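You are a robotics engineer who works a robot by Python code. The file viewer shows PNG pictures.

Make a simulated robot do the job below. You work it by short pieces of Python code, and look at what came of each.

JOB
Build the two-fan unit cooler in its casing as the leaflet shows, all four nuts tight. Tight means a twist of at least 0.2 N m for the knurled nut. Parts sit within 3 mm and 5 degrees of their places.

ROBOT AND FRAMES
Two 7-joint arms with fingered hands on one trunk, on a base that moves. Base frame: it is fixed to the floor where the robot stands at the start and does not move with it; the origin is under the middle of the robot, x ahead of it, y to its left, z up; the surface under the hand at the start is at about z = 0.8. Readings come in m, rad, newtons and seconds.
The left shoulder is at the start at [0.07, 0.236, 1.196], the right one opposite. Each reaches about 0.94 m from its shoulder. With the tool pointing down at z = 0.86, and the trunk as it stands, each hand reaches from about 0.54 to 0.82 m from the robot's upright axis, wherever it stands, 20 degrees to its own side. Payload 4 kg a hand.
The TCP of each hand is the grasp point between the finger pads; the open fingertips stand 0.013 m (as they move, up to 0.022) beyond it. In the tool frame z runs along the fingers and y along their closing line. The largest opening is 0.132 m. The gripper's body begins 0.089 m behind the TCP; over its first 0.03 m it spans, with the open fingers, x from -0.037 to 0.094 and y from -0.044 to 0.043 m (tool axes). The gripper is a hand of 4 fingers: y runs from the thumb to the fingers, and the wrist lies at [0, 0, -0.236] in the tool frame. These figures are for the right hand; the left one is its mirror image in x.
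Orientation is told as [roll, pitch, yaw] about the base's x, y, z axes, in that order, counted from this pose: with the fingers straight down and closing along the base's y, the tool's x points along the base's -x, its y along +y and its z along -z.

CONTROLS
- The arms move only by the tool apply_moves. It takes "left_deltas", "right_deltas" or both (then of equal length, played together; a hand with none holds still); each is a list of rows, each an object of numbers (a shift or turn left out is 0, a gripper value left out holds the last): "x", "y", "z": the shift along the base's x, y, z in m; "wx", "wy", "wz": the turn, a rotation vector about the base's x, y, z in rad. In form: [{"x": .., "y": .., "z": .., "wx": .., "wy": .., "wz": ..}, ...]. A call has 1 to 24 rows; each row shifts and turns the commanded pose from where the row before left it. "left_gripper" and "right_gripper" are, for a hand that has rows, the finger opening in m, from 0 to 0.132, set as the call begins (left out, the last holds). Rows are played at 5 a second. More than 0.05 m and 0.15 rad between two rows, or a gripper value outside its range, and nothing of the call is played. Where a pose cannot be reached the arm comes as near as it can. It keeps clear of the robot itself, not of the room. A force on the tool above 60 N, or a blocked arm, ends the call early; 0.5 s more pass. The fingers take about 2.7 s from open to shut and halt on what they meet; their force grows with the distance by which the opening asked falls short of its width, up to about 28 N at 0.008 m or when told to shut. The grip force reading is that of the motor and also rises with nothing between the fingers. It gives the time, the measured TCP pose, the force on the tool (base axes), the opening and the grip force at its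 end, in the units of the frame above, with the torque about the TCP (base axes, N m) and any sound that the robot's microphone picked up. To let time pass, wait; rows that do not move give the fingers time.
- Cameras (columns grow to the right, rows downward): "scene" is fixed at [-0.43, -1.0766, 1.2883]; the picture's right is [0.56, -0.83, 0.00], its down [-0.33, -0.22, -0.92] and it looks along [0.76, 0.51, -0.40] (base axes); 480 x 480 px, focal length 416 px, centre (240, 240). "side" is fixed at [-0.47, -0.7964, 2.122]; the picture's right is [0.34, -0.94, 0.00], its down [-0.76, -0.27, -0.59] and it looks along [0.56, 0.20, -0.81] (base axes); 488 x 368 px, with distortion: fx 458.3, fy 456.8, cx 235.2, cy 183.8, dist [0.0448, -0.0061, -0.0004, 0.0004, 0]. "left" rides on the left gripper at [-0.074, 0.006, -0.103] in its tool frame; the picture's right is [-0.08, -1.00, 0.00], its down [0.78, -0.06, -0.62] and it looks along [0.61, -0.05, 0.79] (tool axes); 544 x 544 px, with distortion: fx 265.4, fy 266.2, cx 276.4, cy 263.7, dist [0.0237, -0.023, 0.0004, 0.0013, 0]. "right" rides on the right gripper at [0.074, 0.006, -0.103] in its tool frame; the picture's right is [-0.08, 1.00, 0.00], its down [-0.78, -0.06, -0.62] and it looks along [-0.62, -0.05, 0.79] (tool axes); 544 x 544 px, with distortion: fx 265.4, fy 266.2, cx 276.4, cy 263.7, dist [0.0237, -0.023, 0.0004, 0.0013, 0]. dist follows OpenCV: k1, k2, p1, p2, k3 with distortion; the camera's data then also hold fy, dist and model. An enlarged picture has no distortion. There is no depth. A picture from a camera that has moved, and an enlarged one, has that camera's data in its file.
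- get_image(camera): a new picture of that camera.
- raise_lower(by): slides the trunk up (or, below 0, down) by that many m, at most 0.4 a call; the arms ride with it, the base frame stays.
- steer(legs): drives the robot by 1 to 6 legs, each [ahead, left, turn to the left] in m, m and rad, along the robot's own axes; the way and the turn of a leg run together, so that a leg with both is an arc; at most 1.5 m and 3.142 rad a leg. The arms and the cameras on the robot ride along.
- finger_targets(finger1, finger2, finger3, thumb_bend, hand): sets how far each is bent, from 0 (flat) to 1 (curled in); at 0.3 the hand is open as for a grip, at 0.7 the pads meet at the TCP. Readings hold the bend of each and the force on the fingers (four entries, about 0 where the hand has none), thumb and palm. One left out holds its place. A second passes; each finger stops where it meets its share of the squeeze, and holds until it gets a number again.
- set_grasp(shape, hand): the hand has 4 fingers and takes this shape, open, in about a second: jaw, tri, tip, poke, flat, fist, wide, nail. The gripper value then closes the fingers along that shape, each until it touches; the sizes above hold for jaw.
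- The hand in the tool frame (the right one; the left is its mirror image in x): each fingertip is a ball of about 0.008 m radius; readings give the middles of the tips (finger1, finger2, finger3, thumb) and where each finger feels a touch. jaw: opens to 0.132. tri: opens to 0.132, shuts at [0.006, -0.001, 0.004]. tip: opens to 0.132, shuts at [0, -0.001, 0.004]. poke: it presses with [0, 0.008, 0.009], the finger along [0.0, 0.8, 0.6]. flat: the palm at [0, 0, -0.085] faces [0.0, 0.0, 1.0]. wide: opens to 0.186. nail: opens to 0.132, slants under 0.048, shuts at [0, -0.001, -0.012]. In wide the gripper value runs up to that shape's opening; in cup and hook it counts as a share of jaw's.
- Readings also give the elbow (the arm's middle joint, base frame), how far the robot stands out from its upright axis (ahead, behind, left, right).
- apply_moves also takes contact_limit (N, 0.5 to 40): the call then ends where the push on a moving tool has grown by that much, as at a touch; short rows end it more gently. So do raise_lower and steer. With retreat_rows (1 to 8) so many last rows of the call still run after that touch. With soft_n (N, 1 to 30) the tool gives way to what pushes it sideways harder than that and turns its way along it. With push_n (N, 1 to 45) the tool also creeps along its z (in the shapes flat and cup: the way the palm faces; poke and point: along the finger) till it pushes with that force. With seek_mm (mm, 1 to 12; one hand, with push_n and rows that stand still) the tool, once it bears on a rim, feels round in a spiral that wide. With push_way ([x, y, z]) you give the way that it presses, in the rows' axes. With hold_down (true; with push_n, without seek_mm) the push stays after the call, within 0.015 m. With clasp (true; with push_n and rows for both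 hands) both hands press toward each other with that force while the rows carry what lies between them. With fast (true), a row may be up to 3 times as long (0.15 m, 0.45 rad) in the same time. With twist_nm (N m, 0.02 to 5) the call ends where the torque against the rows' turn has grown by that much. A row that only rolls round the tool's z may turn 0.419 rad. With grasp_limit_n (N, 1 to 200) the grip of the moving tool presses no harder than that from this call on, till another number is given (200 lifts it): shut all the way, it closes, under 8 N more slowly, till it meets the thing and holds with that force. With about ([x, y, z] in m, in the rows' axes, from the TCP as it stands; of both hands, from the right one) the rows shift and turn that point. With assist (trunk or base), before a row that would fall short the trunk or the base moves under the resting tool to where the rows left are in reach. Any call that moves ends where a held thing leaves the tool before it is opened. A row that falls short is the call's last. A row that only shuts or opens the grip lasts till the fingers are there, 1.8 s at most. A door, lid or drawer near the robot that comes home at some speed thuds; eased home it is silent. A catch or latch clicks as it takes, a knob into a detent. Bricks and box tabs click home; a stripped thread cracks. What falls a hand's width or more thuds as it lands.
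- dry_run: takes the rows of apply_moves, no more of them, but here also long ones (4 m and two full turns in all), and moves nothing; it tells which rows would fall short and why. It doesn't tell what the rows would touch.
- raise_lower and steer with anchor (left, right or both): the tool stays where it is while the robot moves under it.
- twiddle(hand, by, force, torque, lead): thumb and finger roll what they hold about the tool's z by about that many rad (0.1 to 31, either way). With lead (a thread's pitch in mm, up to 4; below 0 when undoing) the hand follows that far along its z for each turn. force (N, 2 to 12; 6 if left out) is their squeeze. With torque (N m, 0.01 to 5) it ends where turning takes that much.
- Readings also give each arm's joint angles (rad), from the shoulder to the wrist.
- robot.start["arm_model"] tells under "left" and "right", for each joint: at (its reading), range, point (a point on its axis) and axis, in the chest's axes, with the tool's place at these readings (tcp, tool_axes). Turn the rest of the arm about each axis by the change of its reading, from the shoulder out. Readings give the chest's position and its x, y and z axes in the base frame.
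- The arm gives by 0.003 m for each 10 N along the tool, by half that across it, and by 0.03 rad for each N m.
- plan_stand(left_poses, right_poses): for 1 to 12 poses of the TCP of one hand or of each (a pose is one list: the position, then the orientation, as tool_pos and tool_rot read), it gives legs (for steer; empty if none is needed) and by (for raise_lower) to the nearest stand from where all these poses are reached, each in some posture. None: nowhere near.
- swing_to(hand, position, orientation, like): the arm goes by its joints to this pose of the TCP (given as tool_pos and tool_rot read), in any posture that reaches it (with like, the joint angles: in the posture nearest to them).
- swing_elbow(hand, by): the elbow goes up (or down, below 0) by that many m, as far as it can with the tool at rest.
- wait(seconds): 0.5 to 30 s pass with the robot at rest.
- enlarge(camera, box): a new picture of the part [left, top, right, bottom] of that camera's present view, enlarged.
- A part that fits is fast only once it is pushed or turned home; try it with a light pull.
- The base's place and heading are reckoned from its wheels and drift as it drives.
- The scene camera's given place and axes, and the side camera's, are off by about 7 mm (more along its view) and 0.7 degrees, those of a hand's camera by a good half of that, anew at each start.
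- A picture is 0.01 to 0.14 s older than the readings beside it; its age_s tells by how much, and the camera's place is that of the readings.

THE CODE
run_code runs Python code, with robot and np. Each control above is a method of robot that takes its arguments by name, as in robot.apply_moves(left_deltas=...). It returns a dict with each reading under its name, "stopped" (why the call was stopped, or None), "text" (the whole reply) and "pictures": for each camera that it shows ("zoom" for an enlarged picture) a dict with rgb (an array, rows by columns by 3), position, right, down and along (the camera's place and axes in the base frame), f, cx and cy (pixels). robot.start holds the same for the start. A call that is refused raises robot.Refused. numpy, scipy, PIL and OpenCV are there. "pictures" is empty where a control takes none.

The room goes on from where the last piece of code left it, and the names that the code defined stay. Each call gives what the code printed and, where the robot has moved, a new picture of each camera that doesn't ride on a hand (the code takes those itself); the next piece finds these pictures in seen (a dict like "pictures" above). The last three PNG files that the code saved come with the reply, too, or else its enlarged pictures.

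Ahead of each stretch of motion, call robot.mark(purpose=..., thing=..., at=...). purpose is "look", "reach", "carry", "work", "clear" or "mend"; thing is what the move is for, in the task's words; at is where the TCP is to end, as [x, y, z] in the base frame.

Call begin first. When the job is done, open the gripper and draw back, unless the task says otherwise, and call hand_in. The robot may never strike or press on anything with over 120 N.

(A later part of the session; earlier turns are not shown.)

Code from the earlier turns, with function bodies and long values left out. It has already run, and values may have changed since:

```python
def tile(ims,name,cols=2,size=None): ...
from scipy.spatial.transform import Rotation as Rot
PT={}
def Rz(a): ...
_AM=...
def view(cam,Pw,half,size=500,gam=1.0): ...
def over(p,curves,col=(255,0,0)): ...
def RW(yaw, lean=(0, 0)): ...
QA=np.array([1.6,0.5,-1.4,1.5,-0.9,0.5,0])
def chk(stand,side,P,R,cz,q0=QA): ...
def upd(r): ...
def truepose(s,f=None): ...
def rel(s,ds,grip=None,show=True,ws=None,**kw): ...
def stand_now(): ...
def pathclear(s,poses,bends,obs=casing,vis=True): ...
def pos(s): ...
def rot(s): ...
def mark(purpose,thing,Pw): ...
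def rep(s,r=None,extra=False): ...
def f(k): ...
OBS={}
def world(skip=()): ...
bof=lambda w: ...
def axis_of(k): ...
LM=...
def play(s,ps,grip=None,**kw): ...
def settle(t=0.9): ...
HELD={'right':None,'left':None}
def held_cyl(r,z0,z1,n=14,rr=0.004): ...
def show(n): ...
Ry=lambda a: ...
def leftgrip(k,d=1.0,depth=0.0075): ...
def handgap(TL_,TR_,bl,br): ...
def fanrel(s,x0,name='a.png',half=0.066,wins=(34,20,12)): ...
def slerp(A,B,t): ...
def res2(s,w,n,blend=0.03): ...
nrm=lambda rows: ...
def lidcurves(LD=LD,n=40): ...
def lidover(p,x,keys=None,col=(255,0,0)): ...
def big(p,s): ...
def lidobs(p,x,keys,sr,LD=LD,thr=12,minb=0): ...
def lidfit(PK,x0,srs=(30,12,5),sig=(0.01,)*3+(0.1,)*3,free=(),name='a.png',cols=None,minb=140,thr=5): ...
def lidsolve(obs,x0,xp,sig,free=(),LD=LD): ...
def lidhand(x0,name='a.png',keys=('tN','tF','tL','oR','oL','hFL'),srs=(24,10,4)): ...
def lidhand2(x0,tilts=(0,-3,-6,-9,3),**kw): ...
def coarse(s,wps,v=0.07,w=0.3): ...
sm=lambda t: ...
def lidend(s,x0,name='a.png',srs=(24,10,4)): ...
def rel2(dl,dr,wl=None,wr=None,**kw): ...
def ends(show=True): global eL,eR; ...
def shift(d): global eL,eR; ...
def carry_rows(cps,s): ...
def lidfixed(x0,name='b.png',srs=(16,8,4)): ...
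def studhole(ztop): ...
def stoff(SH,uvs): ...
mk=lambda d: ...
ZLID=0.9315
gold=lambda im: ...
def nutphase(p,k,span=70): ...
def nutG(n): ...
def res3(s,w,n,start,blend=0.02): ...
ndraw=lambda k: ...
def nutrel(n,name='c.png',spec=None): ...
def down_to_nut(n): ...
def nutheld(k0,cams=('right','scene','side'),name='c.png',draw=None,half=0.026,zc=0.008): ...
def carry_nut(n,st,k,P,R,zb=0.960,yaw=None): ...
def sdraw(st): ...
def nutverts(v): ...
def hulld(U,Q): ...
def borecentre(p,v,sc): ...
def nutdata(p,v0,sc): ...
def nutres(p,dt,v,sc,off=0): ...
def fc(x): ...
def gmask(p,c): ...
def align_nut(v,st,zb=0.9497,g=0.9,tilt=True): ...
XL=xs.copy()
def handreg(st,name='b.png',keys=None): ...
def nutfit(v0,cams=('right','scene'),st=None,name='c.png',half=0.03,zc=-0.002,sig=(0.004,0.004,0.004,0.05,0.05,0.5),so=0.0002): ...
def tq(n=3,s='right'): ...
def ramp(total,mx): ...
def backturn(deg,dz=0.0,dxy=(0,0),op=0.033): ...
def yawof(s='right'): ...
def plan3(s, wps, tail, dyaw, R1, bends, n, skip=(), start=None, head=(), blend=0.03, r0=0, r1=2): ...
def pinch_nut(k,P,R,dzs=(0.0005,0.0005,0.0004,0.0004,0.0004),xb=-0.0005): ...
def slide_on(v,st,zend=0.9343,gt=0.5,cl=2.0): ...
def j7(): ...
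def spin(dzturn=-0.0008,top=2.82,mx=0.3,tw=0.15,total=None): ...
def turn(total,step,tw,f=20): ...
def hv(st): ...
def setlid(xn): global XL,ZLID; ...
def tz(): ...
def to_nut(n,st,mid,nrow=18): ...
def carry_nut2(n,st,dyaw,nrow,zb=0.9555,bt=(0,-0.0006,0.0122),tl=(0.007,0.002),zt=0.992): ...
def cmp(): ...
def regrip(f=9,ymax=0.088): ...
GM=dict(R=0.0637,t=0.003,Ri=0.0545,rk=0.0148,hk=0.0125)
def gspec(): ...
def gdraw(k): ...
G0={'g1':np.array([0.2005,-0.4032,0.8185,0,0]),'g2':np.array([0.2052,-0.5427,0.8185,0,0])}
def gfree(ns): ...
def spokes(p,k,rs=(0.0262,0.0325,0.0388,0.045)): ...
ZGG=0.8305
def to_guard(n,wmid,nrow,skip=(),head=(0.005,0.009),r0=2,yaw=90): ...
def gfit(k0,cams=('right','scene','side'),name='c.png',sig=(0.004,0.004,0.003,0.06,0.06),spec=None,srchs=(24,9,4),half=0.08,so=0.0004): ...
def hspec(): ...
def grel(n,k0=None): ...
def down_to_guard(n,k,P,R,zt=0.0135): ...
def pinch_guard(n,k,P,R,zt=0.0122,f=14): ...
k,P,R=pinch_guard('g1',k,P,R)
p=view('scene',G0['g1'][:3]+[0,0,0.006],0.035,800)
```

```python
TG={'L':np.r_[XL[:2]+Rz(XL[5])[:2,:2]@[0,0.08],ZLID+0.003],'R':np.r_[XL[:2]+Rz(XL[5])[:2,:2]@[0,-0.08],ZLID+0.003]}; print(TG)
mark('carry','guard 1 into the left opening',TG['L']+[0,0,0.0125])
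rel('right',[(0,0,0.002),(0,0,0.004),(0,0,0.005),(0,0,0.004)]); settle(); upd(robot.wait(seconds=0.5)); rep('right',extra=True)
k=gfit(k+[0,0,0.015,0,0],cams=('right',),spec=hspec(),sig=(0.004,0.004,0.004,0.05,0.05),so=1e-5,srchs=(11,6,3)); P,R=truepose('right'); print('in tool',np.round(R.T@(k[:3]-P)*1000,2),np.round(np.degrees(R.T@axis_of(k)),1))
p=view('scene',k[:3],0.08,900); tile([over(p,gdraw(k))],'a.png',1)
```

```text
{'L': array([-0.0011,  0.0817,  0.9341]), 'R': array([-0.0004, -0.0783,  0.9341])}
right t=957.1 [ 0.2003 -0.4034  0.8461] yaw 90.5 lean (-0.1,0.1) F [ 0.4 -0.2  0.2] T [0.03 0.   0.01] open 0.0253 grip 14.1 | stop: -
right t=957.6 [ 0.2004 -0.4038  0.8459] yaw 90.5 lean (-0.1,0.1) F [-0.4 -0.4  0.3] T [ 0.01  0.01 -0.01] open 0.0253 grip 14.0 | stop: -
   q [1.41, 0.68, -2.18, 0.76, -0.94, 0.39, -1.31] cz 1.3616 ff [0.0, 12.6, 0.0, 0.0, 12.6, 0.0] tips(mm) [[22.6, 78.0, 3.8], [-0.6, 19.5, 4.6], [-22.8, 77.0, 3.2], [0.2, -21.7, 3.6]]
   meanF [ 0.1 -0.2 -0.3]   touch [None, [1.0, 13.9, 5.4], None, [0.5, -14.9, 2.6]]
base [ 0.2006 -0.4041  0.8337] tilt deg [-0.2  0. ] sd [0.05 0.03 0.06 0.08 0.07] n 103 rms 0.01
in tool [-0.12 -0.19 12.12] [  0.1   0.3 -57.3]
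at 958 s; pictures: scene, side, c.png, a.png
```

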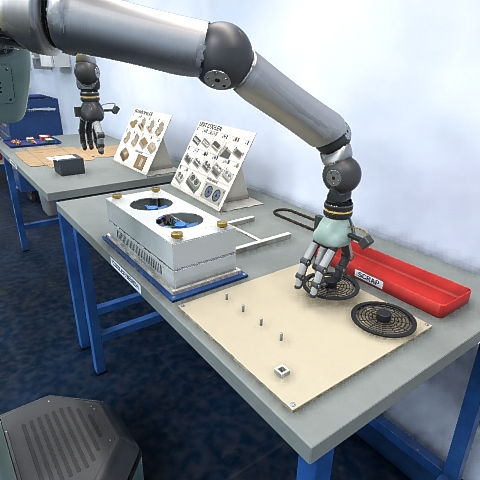

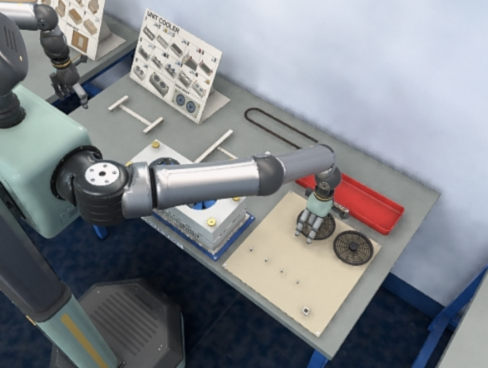

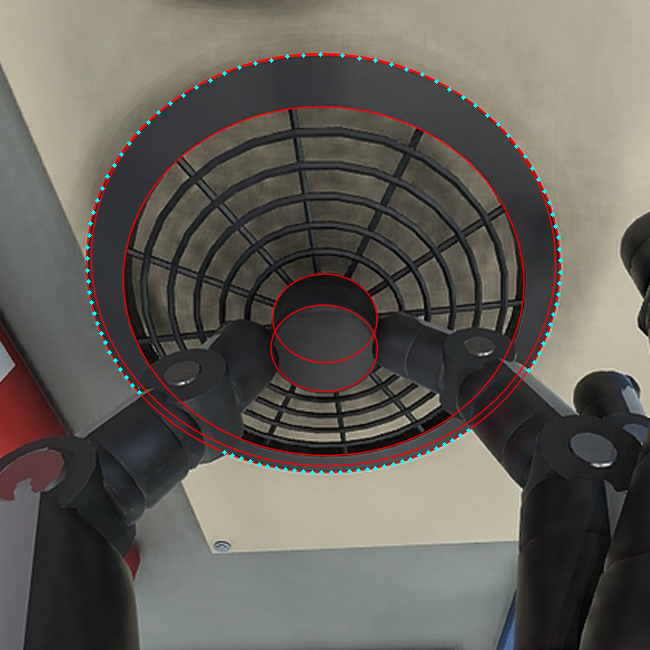

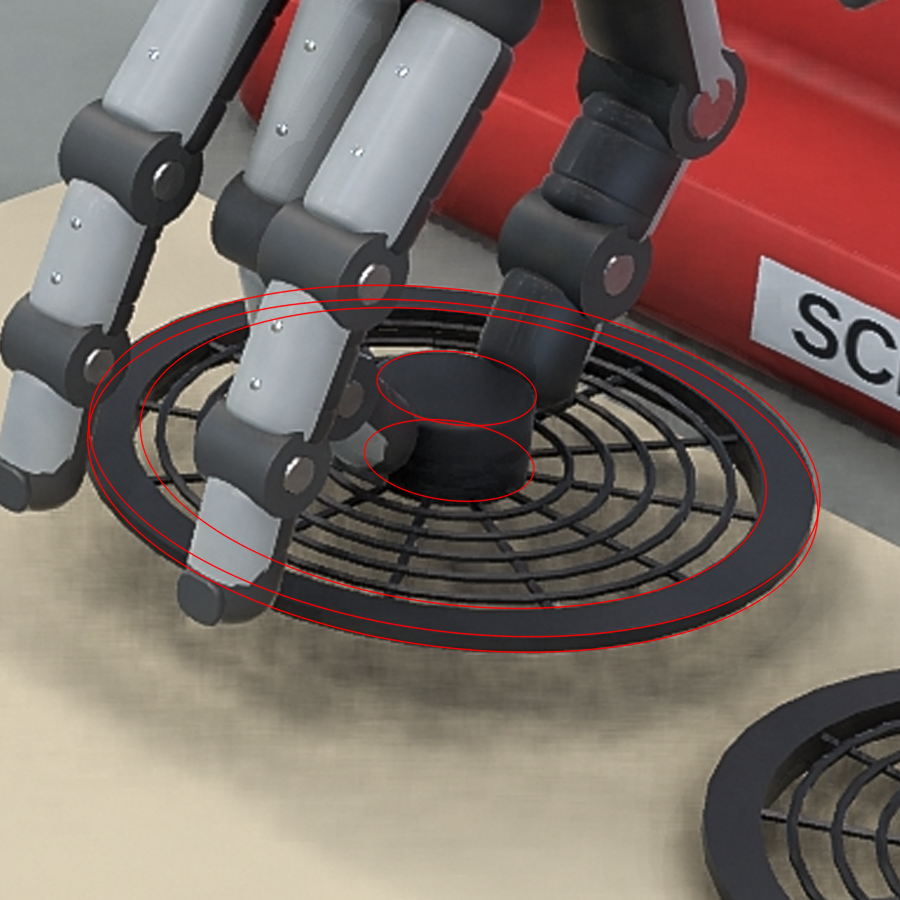

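```python
def carry_guard(n,side,k,P,R,yaw,nrow,mid):
    bt=R.T@(k[:3]-P)+[0,0,0.0006]; Rn=RW(yaw); P0=pos('right')
    Hh=TG[side]+[0,0,0.0105]-Rn@bt+[-0.0003,-0.0016,0]; tl=[0.009,0.005,0.002]; top=Hh+[0,0,sum(tl)]
    HELD['right']=held_cyl(0.0636,0.0115,0.0197,n=40); OBS.pop(n,None); OBS.pop(n+'k',None)
    if n in LM: LM.remove(n)
    u=top[:2]-P0[:2]; u/=np.linalg.norm(u)
    wps=[np.r_[P0[:2]+u*0.01,0.90],np.array(mid),np.r_[top[:2]-u*0.02,0.998],top]
    ps,c_,ok=plan3('right',wps,tl,yaw-yawof(),Rn,[0.25,bof(0.026),0.25,bof(0.026)],nrow,skip=('board',),head=(0.008,),blend=0.025,r0=1,r1=1)
    c2=pathclear('right',ps[:-3],[0.25,bof(0.026),0.25,bof(0.026)],obs=world(('board',))); print(c2[:2],np.round(c2[3],3))
    return ps,c2[0],ok,bt
print(LM)
ps,c_,ok,bt=carry_guard('g1','L',k,P,R,89.8,19,(0.17,-0.33,1.0))
assert ok and c_>0.012
play('right',ps); settle(); rep('right',extra=True)
def gcheck(side,dz,cams=('scene','side')):
    k0=np.r_[TG[side]+[0,0,dz],0,0]
    k=gfit(k0,cams=cams,sig=(0.004,0.004,0.004,0.05,0.05),srchs=(14,7,3),so=0.0002,half=0.085)
    print('off the seat (mm)',np.round((k[:3]-TG[side])*1000,2)); return k
kf=gcheck('L',pos('right')[2]+0.0005-bt[2]-TG['L'][2])
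oh=handreg(TG['L']-[0,0,0.003],keys=['tN','tF','tR','tL','oR'],name='b.png')
kh=gfit(np.r_[kf[:3]+oh,kf[3:]],cams=('right',),spec=hspec(),sig=(0.004,0.004,0.004,0.05,0.05),so=1e-5,srchs=(11,6,3),name='a.png'); print('hand cam: off the seat',np.round((kh[:3]-oh-TG['L'])*1000,2))
```

```text
['bNL', 'bNR', 'bFL', 'jNR', 'jFR', 'jNL', 'jFL']
23 rows; step 0.0355 turn 0.001; clearance (0.0062, 'lid') [-0.002  0.08   0.957] every row is in reach
(0.0172, 'g2') [ 0.2   -0.404  0.849]
right t=963.1 [-0.0017  0.0786  0.9575] yaw 89.8 lean (-0.1,-0.3) F [-1.6 -0.9 -0.1] T [ 0.02 -0.02 -0.02] open 0.0248 grip 14.5 | stop: -
right t=963.1 [-0.0017  0.0786  0.9575] yaw 89.8 lean (-0.1,-0.3) F [-1.6 -0.9 -0.1] T [ 0.02 -0.02 -0.02] open 0.0248 grip 14.5 | stop: -
   q [1.66, 0.19, -1.97, 1.92, -1.18, -0.06, 0.15] cz 1.3642 ff [0.0, 12.5, 0.0, 0.1, 12.4, 0.0] tips(mm) [[22.6, 78.0, 3.8], [-0.6, 19.5, 4.6], [-22.8, 77.0, 3.2], [0.2, -21.7, 3.6]]
   touch [None, [1.0, 13.6, 5.5], None, [-0.5, -14.9, 3.0]]
base [-0.0005  0.0829  0.9434] tilt deg [-0.6 -0.9] sd [0.23 0.34 0.28 0.05 0.05] n 93 rms 0.17
off the seat (mm) [0.61 1.17 9.28]
hand offset [-0.57 -1.79  0.17] [-0.04 -0.11  0.23] sd [0.22 0.49 0.19] [0.12 0.15 0.09] n 35 inl 33 med 0.06 {}
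base [-0.0021  0.0806  0.9449] tilt deg [-0.5 -0.3] sd [0.05 0.03 0.05 0.08 0.07] n 103 rms 0.00
hand cam: off the seat [-0.38  0.66 10.56]
at 963 s; pictures: scene, side, c.png, b.png, a.png
```

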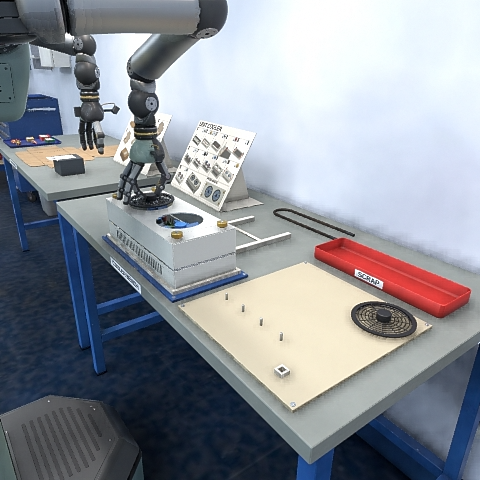

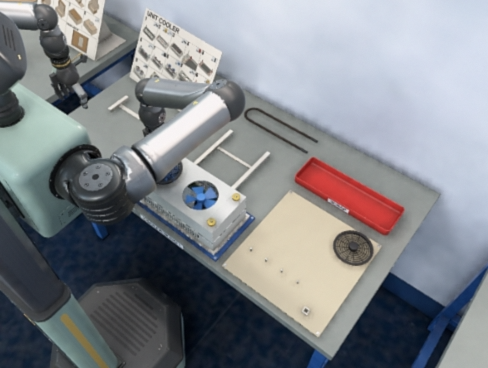

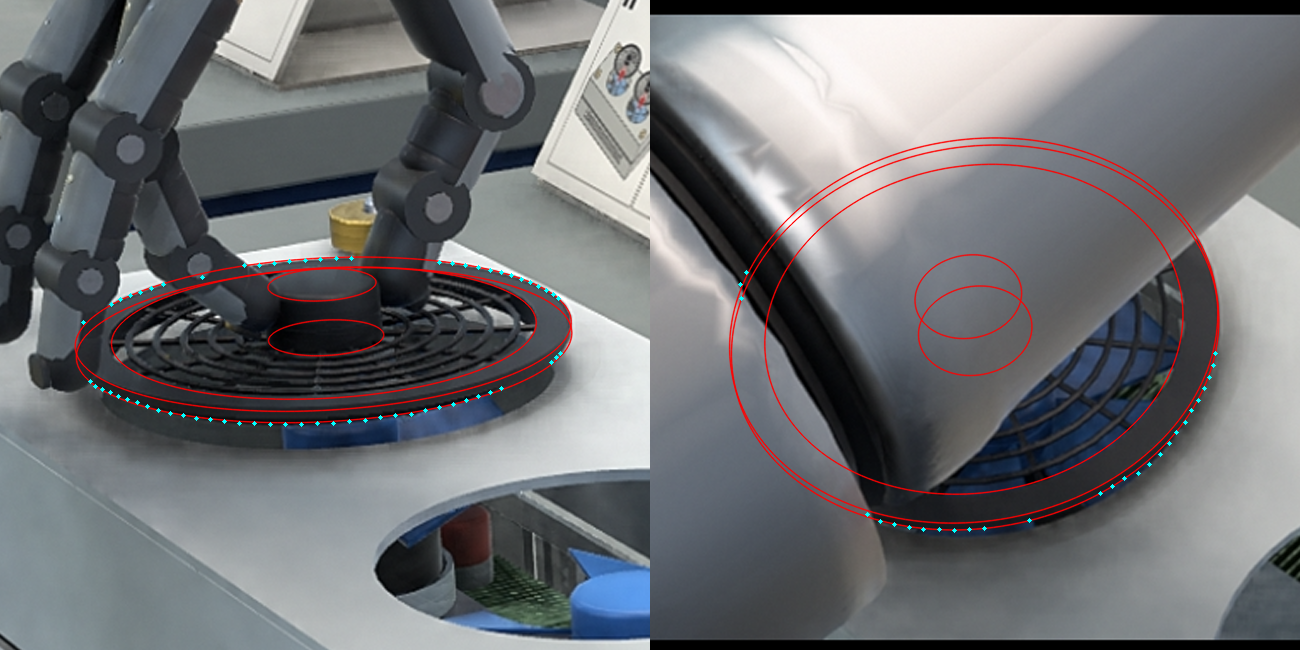

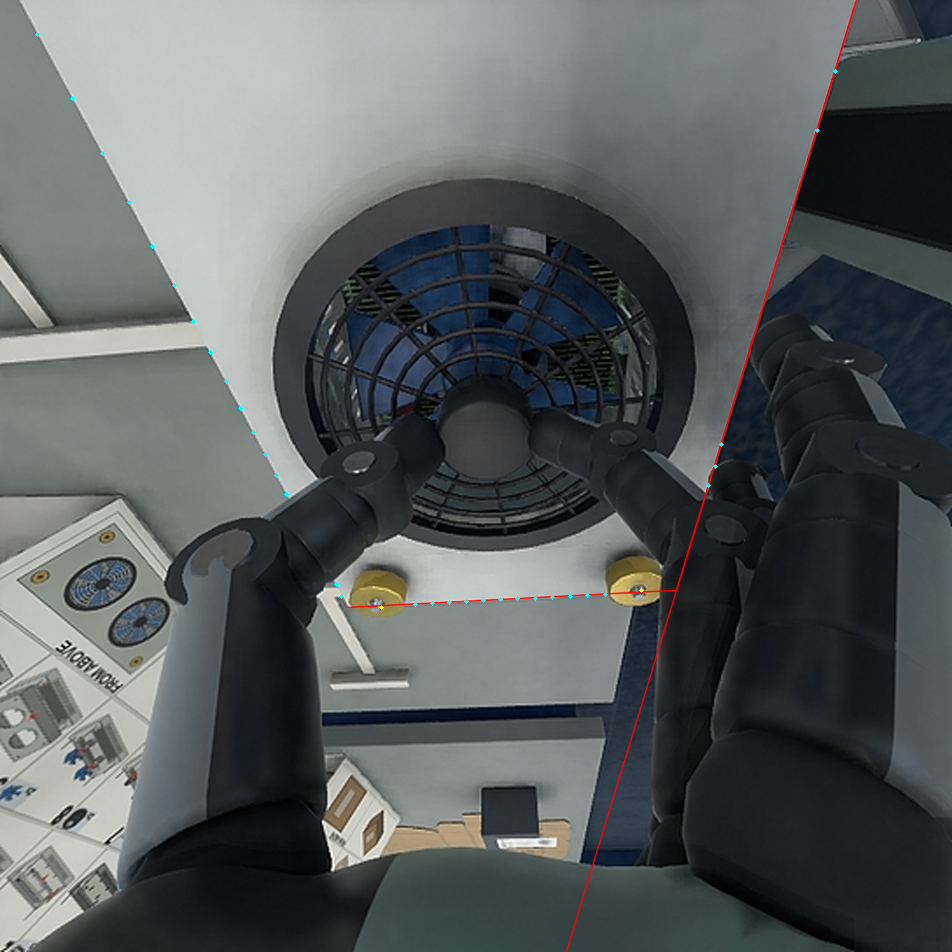

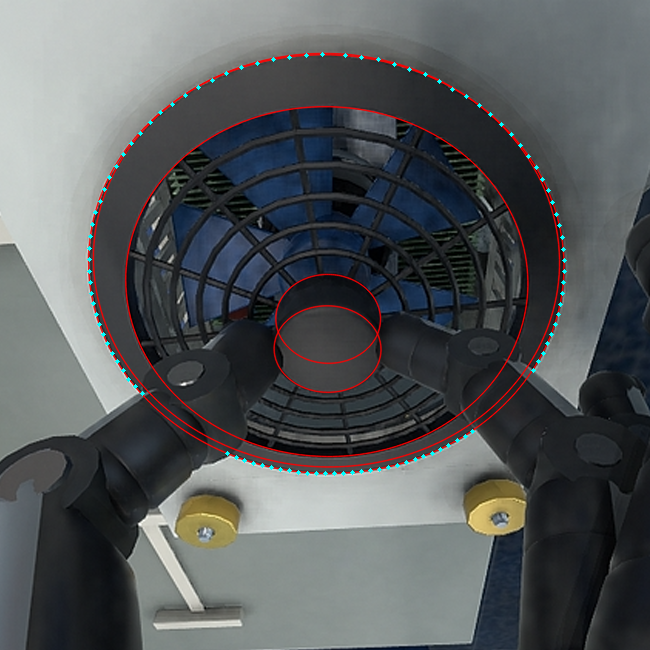

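```python
def lower_guard(dxy,h,tilt):
    w=np.radians([tilt[1],-tilt[0],0]); zs=list((h-0.0046)*np.array([0.3,0.3,0.25,0.15]))+[0.0006]*9+[0,0]; fl=[0.45,0.35,0.2]+[0]*(len(zs)-3)
    r=rel('right',[np.r_[dxy,0]*a+[0,0,-z] for a,z in zip(fl,zs)],ws=[w*a for a in fl],contact_limit=3.0); settle(); rep('right',extra=True); return r
def ghand(side,dz):
    oh=handreg(TG[side]-[0,0,0.003],keys=['tN','tF','tR','tL','oR' if side=='L' else 'tL'],name='b.png')
    kh=gfit(np.r_[TG[side]+[0,0,dz]+oh,0,0],cams=('right',),spec=hspec(),sig=(0.004,0.004,0.004,0.05,0.05),so=1e-5,srchs=(11,6,3),name='a.png'); P,R=truepose('right')
    print('hand cam: off the seat',np.round((kh[:3]-oh-TG[side])*1000,2),'in tool',np.round(R.T@(kh[:3]-P)*1000,2)); return kh
r=lower_guard([-0.0001,-0.0009],0.0098,[-0.4,-0.3])
dz=pos('right')[2]-0.9475
kh=ghand('L',dz); kf=gcheck('L',dz)
```

```text
right t=966.4 [-0.002   0.0797  0.947 ] yaw 89.7 lean (0.2,0.2) F [ 1.8  3.7 -1.7] T [ 0.03 -0.03  0.03] open 0.0249 grip 13.5 | stop: stopped in row 14 (right hand): the force on the tool changed by as much as was asked; the commanded pose now 
   more: {'heard': 'snap'}
right t=966.4 [-0.002   0.0797  0.947 ] yaw 89.7 lean (0.2,0.2) F [ 1.8  3.7 -1.7] T [ 0.03 -0.03  0.03] open 0.0249 grip 13.5 | stop: stopped in row 14 (right hand): the force on the tool changed by as much as was asked; the commanded pose now 
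   q [1.64, 0.18, -1.98, 1.91, -1.17, -0.06, 0.14] cz 1.3631 ff [0.0, 11.5, 0.0, 0.0, 12.8, 0.1] tips(mm) [[22.6, 78.0, 3.8], [-0.6, 19.5, 4.6], [-22.8, 77.0, 3.2], [0.2, -21.7, 3.6]]
   touch [None, [-0.2, 14.4, 5.7], None, [-0.7, -14.8, 3.0]]
   more: {'heard': 'snap'}
hand offset [-0.44 -0.75 -0.63] [-0.09  0.05  0.25] sd [0.22 0.88 0.16] [0.16 0.14 0.14] n 32 inl 31 med 0.04 {}
base [-0.0017  0.0816  0.9338] tilt deg [-0.1 -0.1] sd [0.05 0.03 0.05 0.08 0.07] n 103 rms 0.01
hand cam: off the seat [-0.15  0.65  0.34] in tool [-0.65 -0.58 12.42]
base [-0.0013  0.0812  0.9344] tilt deg [-0.   0.1] sd [0.24 0.34 0.29 0.03 0.03] n 103 rms 0.04
off the seat (mm) [-0.15 -0.5   0.3 ]
at 966 s; pictures: scene, side, b.png, a.png, c.png
```

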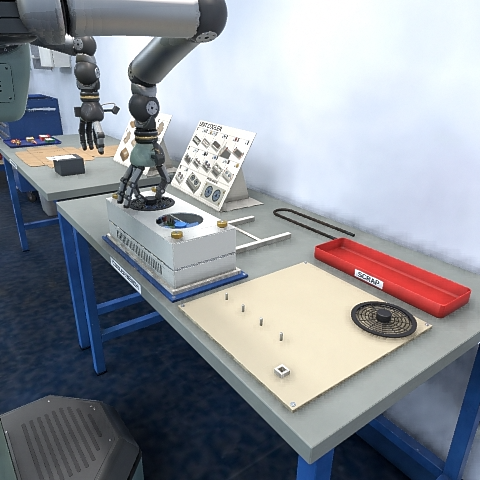

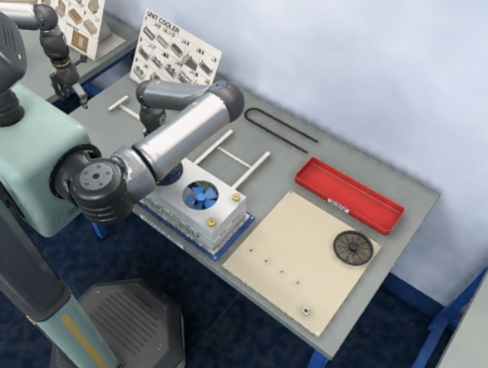

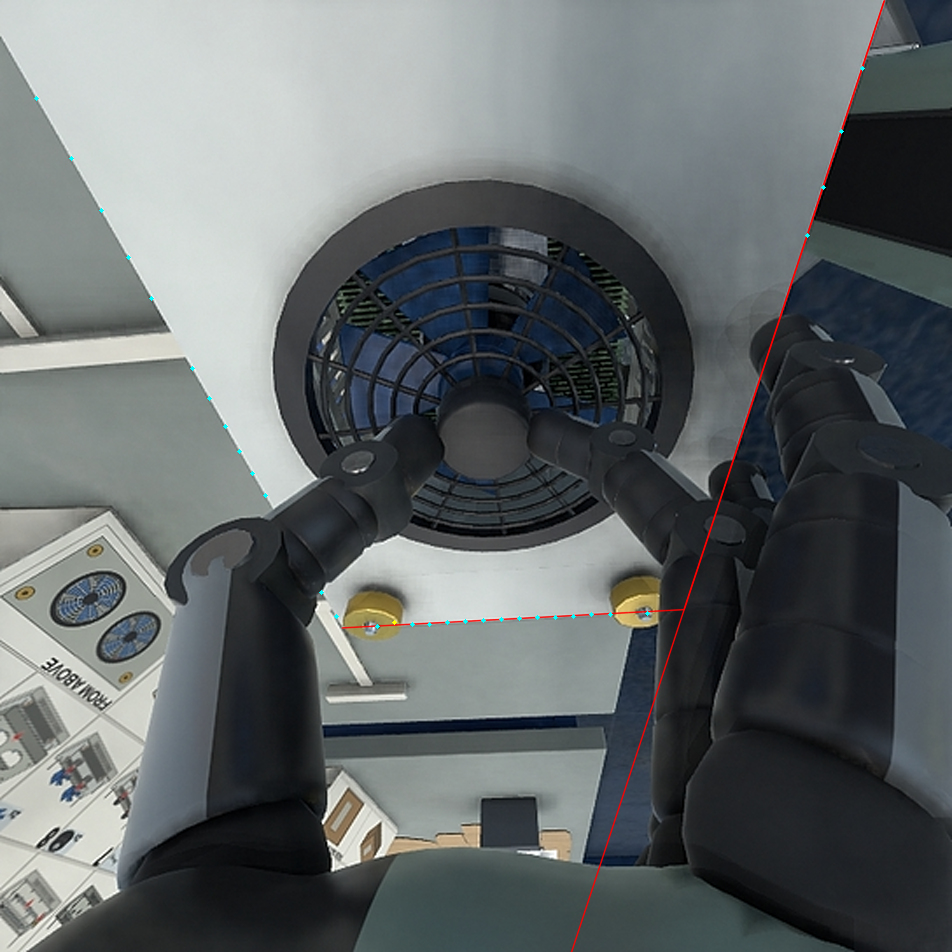

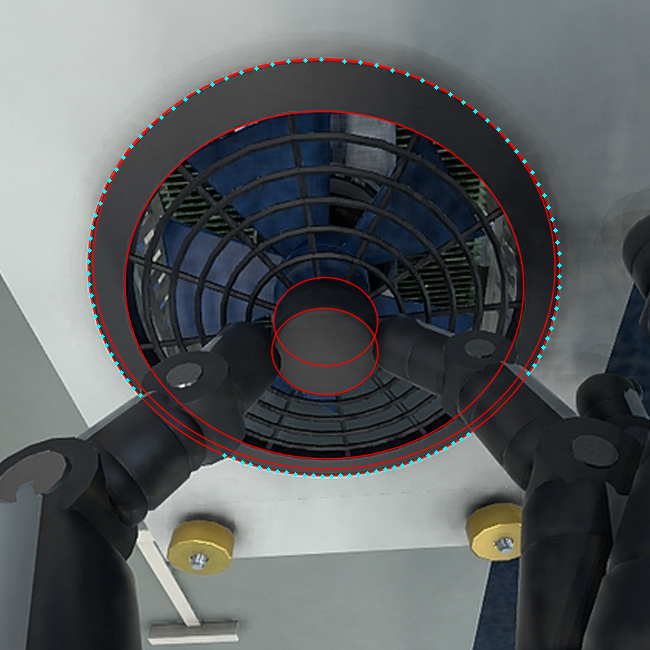

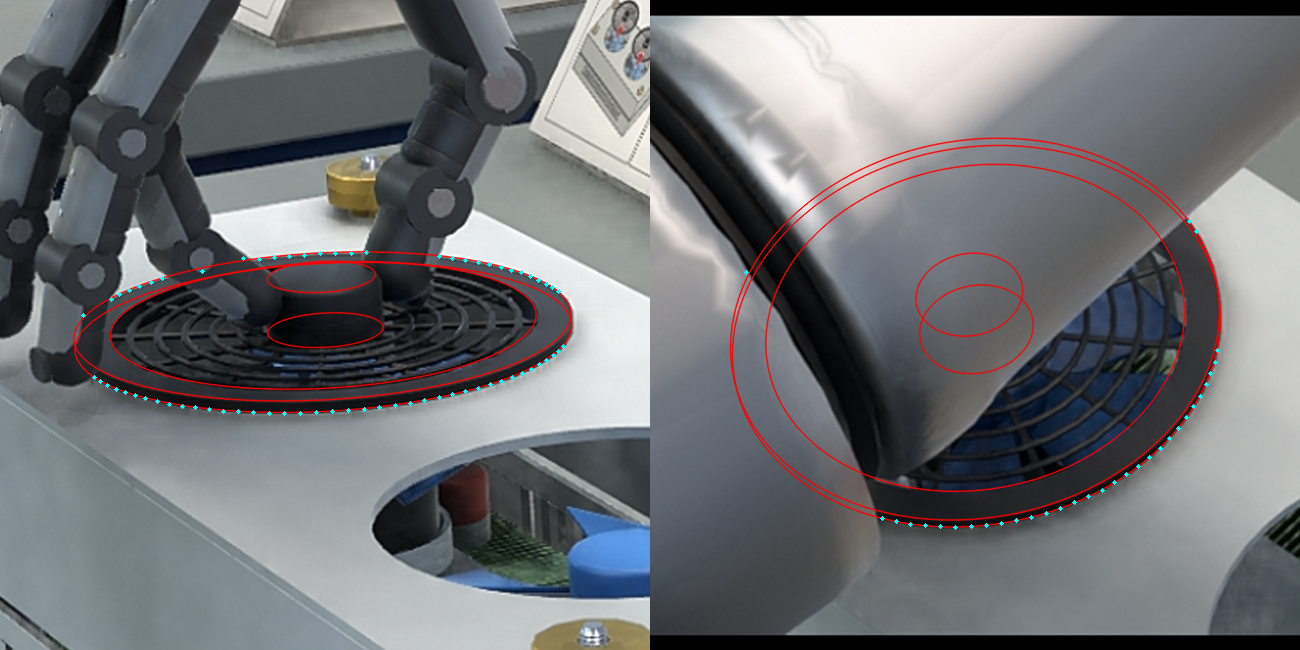

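```python
mark('work','guard 1',TG['L']+[0,0,0.0145])
r=rel('right',[(0.0003,0.0006,0.0005)]*2+[(0,0,0.0005)]*3,contact_limit=2.5); upd(robot.wait(seconds=0.5)); rep('right',extra=True)
kf=gcheck('L',0.0003)
```

```text
right t=967.8 [-0.0018  0.0801  0.9469] yaw 89.7 lean (0.2,0.2) F [-0.5 -1.2 -1.8] T [ 0.02 -0.03 -0.03] open 0.0245 grip 14.8 | stop: stopped in row 4 (right hand): the force on the tool changed by as much as was asked; the commanded pose now l
right t=968.3 [-0.0018  0.0802  0.9469] yaw 89.7 lean (0.2,0.2) F [ 0.9 -1.8 -1. ] T [ 0.01 -0.01  0.01] open 0.0245 grip 14.4 | stop: -
   q [1.64, 0.18, -1.98, 1.9, -1.18, -0.06, 0.14] cz 1.3638 ff [0.1, 12.5, 0.1, 0.0, 12.7, 0.0] tips(mm) [[22.6, 78.0, 3.8], [-0.6, 19.5, 4.6], [-22.8, 77.0, 3.2], [0.2, -21.7, 3.6]]
   meanF [-0.8 -1.5 -1.1]   touch [None, [1.7, 14.3, 4.8], None, [-1.4, -15.8, 3.8]]
base [-0.0012  0.0813  0.9344] tilt deg [-0.   0.1] sd [0.23 0.34 0.28 0.03 0.03] n 104 rms 0.06
off the seat (mm) [-0.08 -0.45  0.25]
at 968 s; pictures: scene, side, c.png
```

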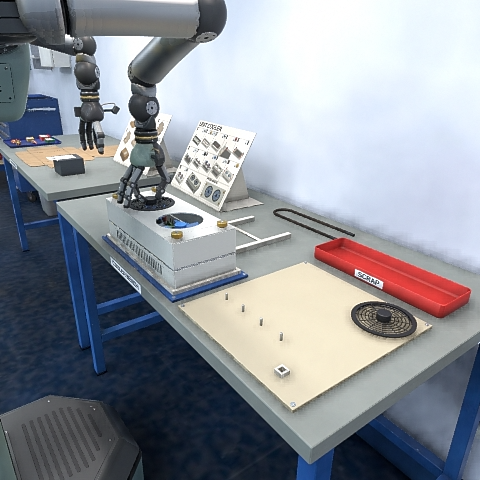

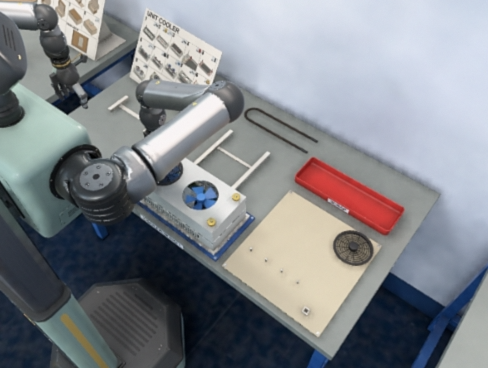

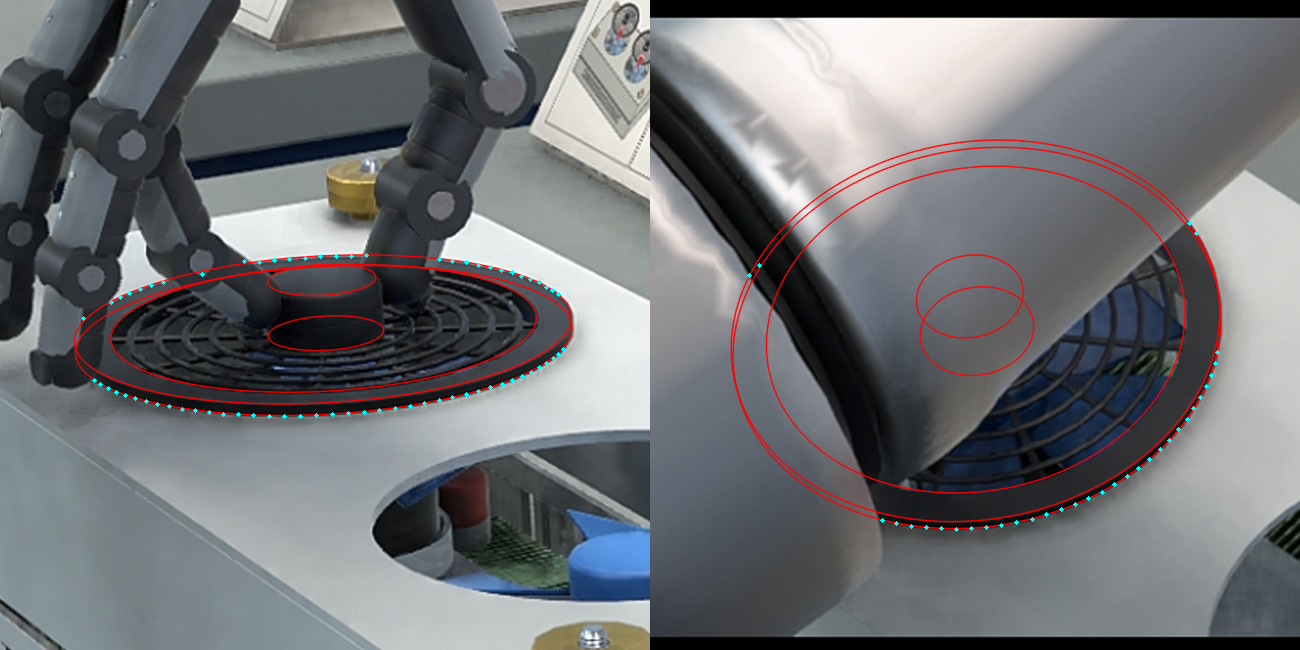

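```python
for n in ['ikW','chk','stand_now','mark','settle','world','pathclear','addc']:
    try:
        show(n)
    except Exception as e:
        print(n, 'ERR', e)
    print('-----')
print(stand_now(), pos('right'), pos('left'))
print(list(OBS.keys()))
print(LM)
print(PT.keys())
```

```text
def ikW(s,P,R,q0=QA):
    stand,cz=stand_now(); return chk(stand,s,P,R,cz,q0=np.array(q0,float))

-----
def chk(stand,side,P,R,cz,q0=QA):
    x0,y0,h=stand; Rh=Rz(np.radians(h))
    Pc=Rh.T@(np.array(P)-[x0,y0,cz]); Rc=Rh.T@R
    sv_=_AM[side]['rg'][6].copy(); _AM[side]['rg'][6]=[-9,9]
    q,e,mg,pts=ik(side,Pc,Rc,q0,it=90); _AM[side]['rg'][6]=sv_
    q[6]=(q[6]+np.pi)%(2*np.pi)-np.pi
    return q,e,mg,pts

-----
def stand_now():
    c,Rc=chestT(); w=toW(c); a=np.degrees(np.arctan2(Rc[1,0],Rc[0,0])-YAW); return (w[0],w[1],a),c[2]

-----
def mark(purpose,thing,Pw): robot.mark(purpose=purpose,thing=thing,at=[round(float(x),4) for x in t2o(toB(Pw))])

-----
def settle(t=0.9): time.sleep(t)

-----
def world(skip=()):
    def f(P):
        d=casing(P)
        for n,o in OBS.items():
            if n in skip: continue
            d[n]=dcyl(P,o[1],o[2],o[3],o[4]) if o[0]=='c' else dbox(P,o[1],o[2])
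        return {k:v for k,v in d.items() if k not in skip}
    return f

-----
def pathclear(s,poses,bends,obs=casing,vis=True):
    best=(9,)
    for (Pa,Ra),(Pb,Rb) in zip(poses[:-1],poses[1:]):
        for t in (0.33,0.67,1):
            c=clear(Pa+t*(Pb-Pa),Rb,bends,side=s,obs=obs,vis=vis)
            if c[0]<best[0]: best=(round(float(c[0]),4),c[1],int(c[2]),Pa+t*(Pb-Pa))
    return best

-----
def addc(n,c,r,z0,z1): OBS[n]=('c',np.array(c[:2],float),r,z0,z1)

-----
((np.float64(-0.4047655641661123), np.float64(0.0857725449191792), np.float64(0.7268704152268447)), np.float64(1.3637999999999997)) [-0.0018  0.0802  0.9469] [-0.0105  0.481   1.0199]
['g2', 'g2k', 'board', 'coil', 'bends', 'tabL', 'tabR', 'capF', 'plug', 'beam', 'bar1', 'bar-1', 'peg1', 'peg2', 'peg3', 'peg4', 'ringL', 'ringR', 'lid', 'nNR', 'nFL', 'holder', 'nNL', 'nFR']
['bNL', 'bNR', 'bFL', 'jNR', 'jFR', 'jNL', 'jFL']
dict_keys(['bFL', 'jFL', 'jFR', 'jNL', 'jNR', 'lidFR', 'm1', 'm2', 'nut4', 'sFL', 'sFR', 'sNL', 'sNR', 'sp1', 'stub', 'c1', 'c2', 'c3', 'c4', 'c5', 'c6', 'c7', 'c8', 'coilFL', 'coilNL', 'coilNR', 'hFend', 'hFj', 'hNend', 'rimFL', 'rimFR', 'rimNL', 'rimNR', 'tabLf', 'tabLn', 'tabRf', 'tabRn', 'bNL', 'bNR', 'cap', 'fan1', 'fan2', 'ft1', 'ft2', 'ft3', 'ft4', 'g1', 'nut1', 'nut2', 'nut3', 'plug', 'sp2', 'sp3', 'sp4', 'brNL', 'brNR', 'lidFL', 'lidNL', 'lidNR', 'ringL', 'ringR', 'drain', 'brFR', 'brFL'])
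at 968 s; pictures: none, as the robot has not moved
```

```python
(x0,y0,h0),cz=stand_now()
print(QA)
print(np.round(np.array(_AM['right']['rg']),2))
Pg2=np.r_[G0['g2'][:2],ZGG]
tg=[('pick',Pg2,90),('hover',Pg2+[0,0,0.08],90),('mid',np.array([0.15,-0.33,1.0]),88),('seatR',np.array([0,-0.078,0.947]),86.6),('upR',np.array([0,-0.078,1.0]),86.6)]
for st in [(x0,y0,h0),(x0,y0-0.10,h0),(x0,y0-0.14,h0),(x0,y0-0.17,h0),(x0,y0-0.2,h0),(x0,y0-0.25,h0),(x0+0.02,y0-0.17,h0),(x0,y0-0.05,-8),(x0,y0-0.1,-6)]:
    out=[]
    for n,P,yw in tg:
        q,e,mg,pts=chk(st,'right',P,RW(yw),cz)
        out.append('%s e%.4f mg%.2f j7 %.2f'%(n,e,mg,q[6]))
    print(np.round(st,3),' | '.join(out))
print(ZGG)
```

```text
[ 1.6  0.5 -1.4  1.5 -0.9  0.5  0. ]
[[-1.15  2.97]
 [-0.4   2.57]
 [-2.57  2.57]
 [ 0.03  2.51]
 [-1.47  1.47]
 [-2.01  2.01]
 [-3.    3.  ]]
Traceback (most recent call last):
  File "code386", line 10, in <module>
    out.append('%s e%.4f mg%.2f j7 %.2f'%(n,e,mg,q[6]))
               ~~~~~~~~~~~~~~~~~~~~~~~~~^~~~~~~~~~~~~~
TypeError: only length-1 arrays can be converted to Python scalars
at 968 s; pictures: none, as the robot has not moved
```

```python
for st in [(x0,y0,h0),(x0,y0-0.10,h0),(x0,y0-0.14,h0),(x0,y0-0.17,h0),(x0,y0-0.2,h0),(x0,y0-0.25,h0),(x0+0.02,y0-0.17,h0),(x0,y0-0.05,-8),(x0,y0-0.1,-6)]:
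    print(np.round(st,3))
    for n,P,yw in tg:
        q,e,mg,pts=chk(st,'right',P,RW(yw),cz)
        print('   ',n,np.round(e,4),np.round(mg,2),np.round(q,2))
print(ZGG)
```

```text
[-0.405  0.086  0.727]
    pick 0.2089 [1.73 1.05 0.   0.26 1.43 1.   8.33] [ 1.24  0.64 -2.57  0.3  -0.04  1.01 -0.67]
    hover 0.1637 [1.67 1.   0.   0.1  1.1  0.83 8.03] [ 1.3   0.6  -2.57  0.14 -0.36  1.18 -0.97]
    mid 0.0 [1.26 1.37 0.61 1.07 0.16 1.89 7.95] [ 1.71  0.97 -1.96  1.44 -1.31  0.11 -1.05]
    seatR 0.0 [1.36 1.07 0.58 0.41 0.25 1.84 8.9 ] [ 1.6   0.67 -1.99  2.11 -1.21 -0.17 -0.1 ]
    upR 0.0 [1.19 1.08 0.55 0.33 0.24 1.96 8.97] [ 1.78  0.68 -2.01  2.19 -1.22 -0.04 -0.03]
[-0.405 -0.014  0.727]
    pick 0.0 [1.71 0.91 0.16 0.3  0.67 1.26 7.7 ] [ 1.26  0.51 -2.41  0.33 -0.8   0.74 -1.3 ]
    hover 0.0 [1.57 1.07 0.63 0.46 0.26 1.67 7.36] [ 1.39  0.67 -1.94  0.5  -1.21  0.34 -1.64]
    mid 0.0 [1.24 1.23 0.58 0.93 0.19 1.9  8.22] [ 1.73  0.83 -1.98  1.58 -1.27  0.11 -0.78]
    seatR 0.0 [1.33 0.76 0.56 0.52 0.3  1.9  8.89] [ 1.63  0.35 -2.    2.   -1.17 -0.11  0.11]
    upR 0.0 [1.18 0.76 0.56 0.44 0.3  1.99 8.82] [ 1.79  0.36 -2.    2.08 -1.16  0.02  0.18]
[-0.405 -0.054  0.727]
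    pick 0.0 [1.72 0.94 0.56 0.37 0.42 1.6  7.48] [ 1.25  0.54 -2.01  0.4  -1.05  0.41 -1.52]
    hover 0.0 [1.57 1.14 0.74 0.69 0.24 1.82 7.48] [ 1.4   0.73 -1.82  0.73 -1.23  0.18 -1.52]
    mid 0.0 [1.24 1.15 0.57 0.91 0.21 1.9  8.32] [ 1.73  0.75 -1.99  1.61 -1.26  0.11 -0.68]
    seatR 0.0 [1.33 0.64 0.57 0.59 0.31 1.93 8.84] [ 1.64  0.23 -2.    1.93 -1.16 -0.08  0.16]
    upR 0.0 [1.18 0.64 0.57 0.51 0.32 1.96 8.77] [ 1.79  0.24 -1.99  2.01 -1.15  0.05  0.23]
[-0.405 -0.084  0.727]
    pick 0.0 [1.74 0.99 0.81 0.49 0.33 1.84 7.44] [ 1.22  0.59 -1.75  0.52 -1.13  0.17 -1.56]
    hover 0.0 [1.56 1.15 0.75 0.81 0.24 1.87 7.58] [ 1.41  0.75 -1.82  0.85 -1.23  0.14 -1.42]
    mid 0.0 [1.23 1.09 0.57 0.89 0.22 1.89 8.39] [ 1.73  0.69 -2.    1.62 -1.25  0.11 -0.61]
    seatR 0.0 [1.33 0.55 0.57 0.65 0.31 1.96 8.81] [ 1.64  0.15 -1.99  1.87 -1.15 -0.05  0.19]
    upR 0.0 [1.18 0.55 0.58 0.57 0.33 1.93 8.74] [ 1.79  0.15 -1.98  1.94 -1.14  0.07  0.26]
[-0.405 -0.114  0.727]
    pick 0.0 [1.75 1.02 0.87 0.62 0.32 1.93 7.52] [ 1.22  0.62 -1.7   0.66 -1.14  0.08 -1.48]
    hover 0.0 [1.55 1.15 0.75 0.91 0.24 1.89 7.67] [ 1.42  0.74 -1.82  0.94 -1.22  0.11 -1.33]
    mid 0.0 [1.23 1.03 0.57 0.89 0.23 1.89 8.46] [ 1.74  0.63 -2.    1.62 -1.23  0.12 -0.54]
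    seatR 0.0 [1.33 0.46 0.58 0.72 0.31 1.98 8.79] [ 1.64  0.06 -1.98  1.8  -1.15 -0.02  0.21]
    upR 0.0 [1.18 0.47 0.59 0.64 0.33 1.91 8.72] [ 1.79  0.07 -1.97  1.87 -1.14  0.1   0.28]
[-0.405 -0.164  0.727]
    pick 0.0 [1.74 1.01 0.88 0.77 0.32 1.99 7.66] [ 1.23  0.61 -1.69  0.81 -1.15  0.01 -1.34]
    hover 0.0 [1.53 1.11 0.73 1.02 0.25 1.92 7.81] [ 1.43  0.71 -1.83  1.05 -1.22  0.08 -1.19]
    mid 0.0 [1.23 0.92 0.56 0.91 0.25 1.87 8.56] [ 1.74  0.51 -2.    1.6  -1.22  0.14 -0.44]
    seatR 0.0 [1.34 0.33 0.6  0.85 0.3  1.99 8.77] [ 1.62 -0.07 -1.97  1.66 -1.17  0.02  0.23]
    upR 0.0 [1.19 0.33 0.61 0.77 0.32 1.87 8.7 ] [ 1.78 -0.07 -1.96  1.74 -1.14  0.14  0.3 ]
[-0.385 -0.084  0.727]
    pick 0.0 [1.76 1.11 0.89 0.71 0.33 1.95 7.5 ] [ 1.2   0.71 -1.67  0.74 -1.14  0.06 -1.5 ]
    hover 0.0 [1.56 1.23 0.76 0.97 0.25 1.91 7.64] [ 1.41  0.83 -1.8   1.   -1.22  0.1  -1.36]
    mid 0.0 [1.23 1.13 0.57 0.81 0.22 1.92 8.44] [ 1.74  0.73 -2.    1.71 -1.25  0.09 -0.56]
    seatR 0.0 [1.32 0.54 0.57 0.59 0.31 1.94 8.74] [ 1.64  0.14 -2.    1.93 -1.15 -0.07  0.26]
    upR 0.0 [1.17 0.55 0.58 0.51 0.33 1.95 8.67] [ 1.8   0.15 -1.98  2.   -1.13  0.05  0.33]
[-0.405  0.036 -8.   ]
    pick 0.2459 [1.78 0.74 0.   0.01 1.41 0.86 8.41] [ 1.19  0.34 -2.57  0.05 -0.05  1.15 -0.59]
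    hover 0.1946 [1.59 0.76 0.   0.17 1.01 0.87 8.05] [ 1.37  0.36 -2.57  0.21 -0.45  1.14 -0.95]
    mid 0.0 [1.26 1.04 0.57 1.15 0.21 1.83 8.05] [ 1.71  0.64 -2.    1.36 -1.26  0.18 -0.95]
    seatR 0.0 [1.33 0.72 0.57 0.58 0.3  1.93 8.94] [ 1.63  0.32 -2.    1.94 -1.17 -0.08 -0.06]
    upR 0.0 [1.18 0.72 0.57 0.5  0.31 1.97 8.99] [ 1.79  0.32 -2.    2.01 -1.16  0.04  0.01]
[-0.405 -0.014 -6.   ]
    pick 0.1466 [1.74 0.72 0.   0.16 1.07 0.99 8.14] [ 1.23  0.32 -2.57  0.19 -0.4   1.01 -0.86]
    hover 0.0 [1.53 0.8  0.11 0.35 0.51 1.24 7.62] [ 1.43  0.39 -2.45  0.38 -0.96  0.77 -1.38]
    mid 0.0 [1.25 1.03 0.57 1.06 0.22 1.85 8.19] [ 1.72  0.63 -2.    1.46 -1.25  0.16 -0.81]
    seatR 0.0 [1.33 0.61 0.57 0.62 0.31 1.94 8.96] [ 1.64  0.21 -2.    1.9  -1.16 -0.06  0.04]
    upR 0.0 [1.18 0.62 0.57 0.54 0.32 1.95 8.89] [ 1.79  0.22 -1.99  1.97 -1.14  0.06  0.11]
0.8305
at 968 s; pictures: none, as the robot has not moved
```

```python
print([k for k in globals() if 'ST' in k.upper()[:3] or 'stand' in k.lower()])
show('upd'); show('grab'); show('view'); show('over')
print({k:v for k,v in LAST.items() if 'stand' in k or 'robot' in k} if 'LAST' in globals() else None)
from PIL import Image
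a=robot.get_image(camera='scene')['pictures']['scene']['rgb']; b=robot.get_image(camera='side')['pictures']['side']['rgb']
Image.fromarray(np.array(a,np.uint8)).resize((960,960)).save('a.png'); Image.fromarray(np.array(b,np.uint8)).resize((976,736)).save('b.png')
```

```text
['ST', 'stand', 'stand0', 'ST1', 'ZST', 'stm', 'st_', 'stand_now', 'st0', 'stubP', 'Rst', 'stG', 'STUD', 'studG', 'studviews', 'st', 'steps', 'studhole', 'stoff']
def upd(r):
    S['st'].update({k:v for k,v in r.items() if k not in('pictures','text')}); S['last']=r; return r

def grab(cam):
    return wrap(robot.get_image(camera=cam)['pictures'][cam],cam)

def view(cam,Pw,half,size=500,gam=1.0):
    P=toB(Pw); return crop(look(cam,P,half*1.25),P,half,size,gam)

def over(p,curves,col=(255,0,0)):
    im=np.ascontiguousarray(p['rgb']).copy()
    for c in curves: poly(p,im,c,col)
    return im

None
at 968 s; pictures: a.png, b.png
```

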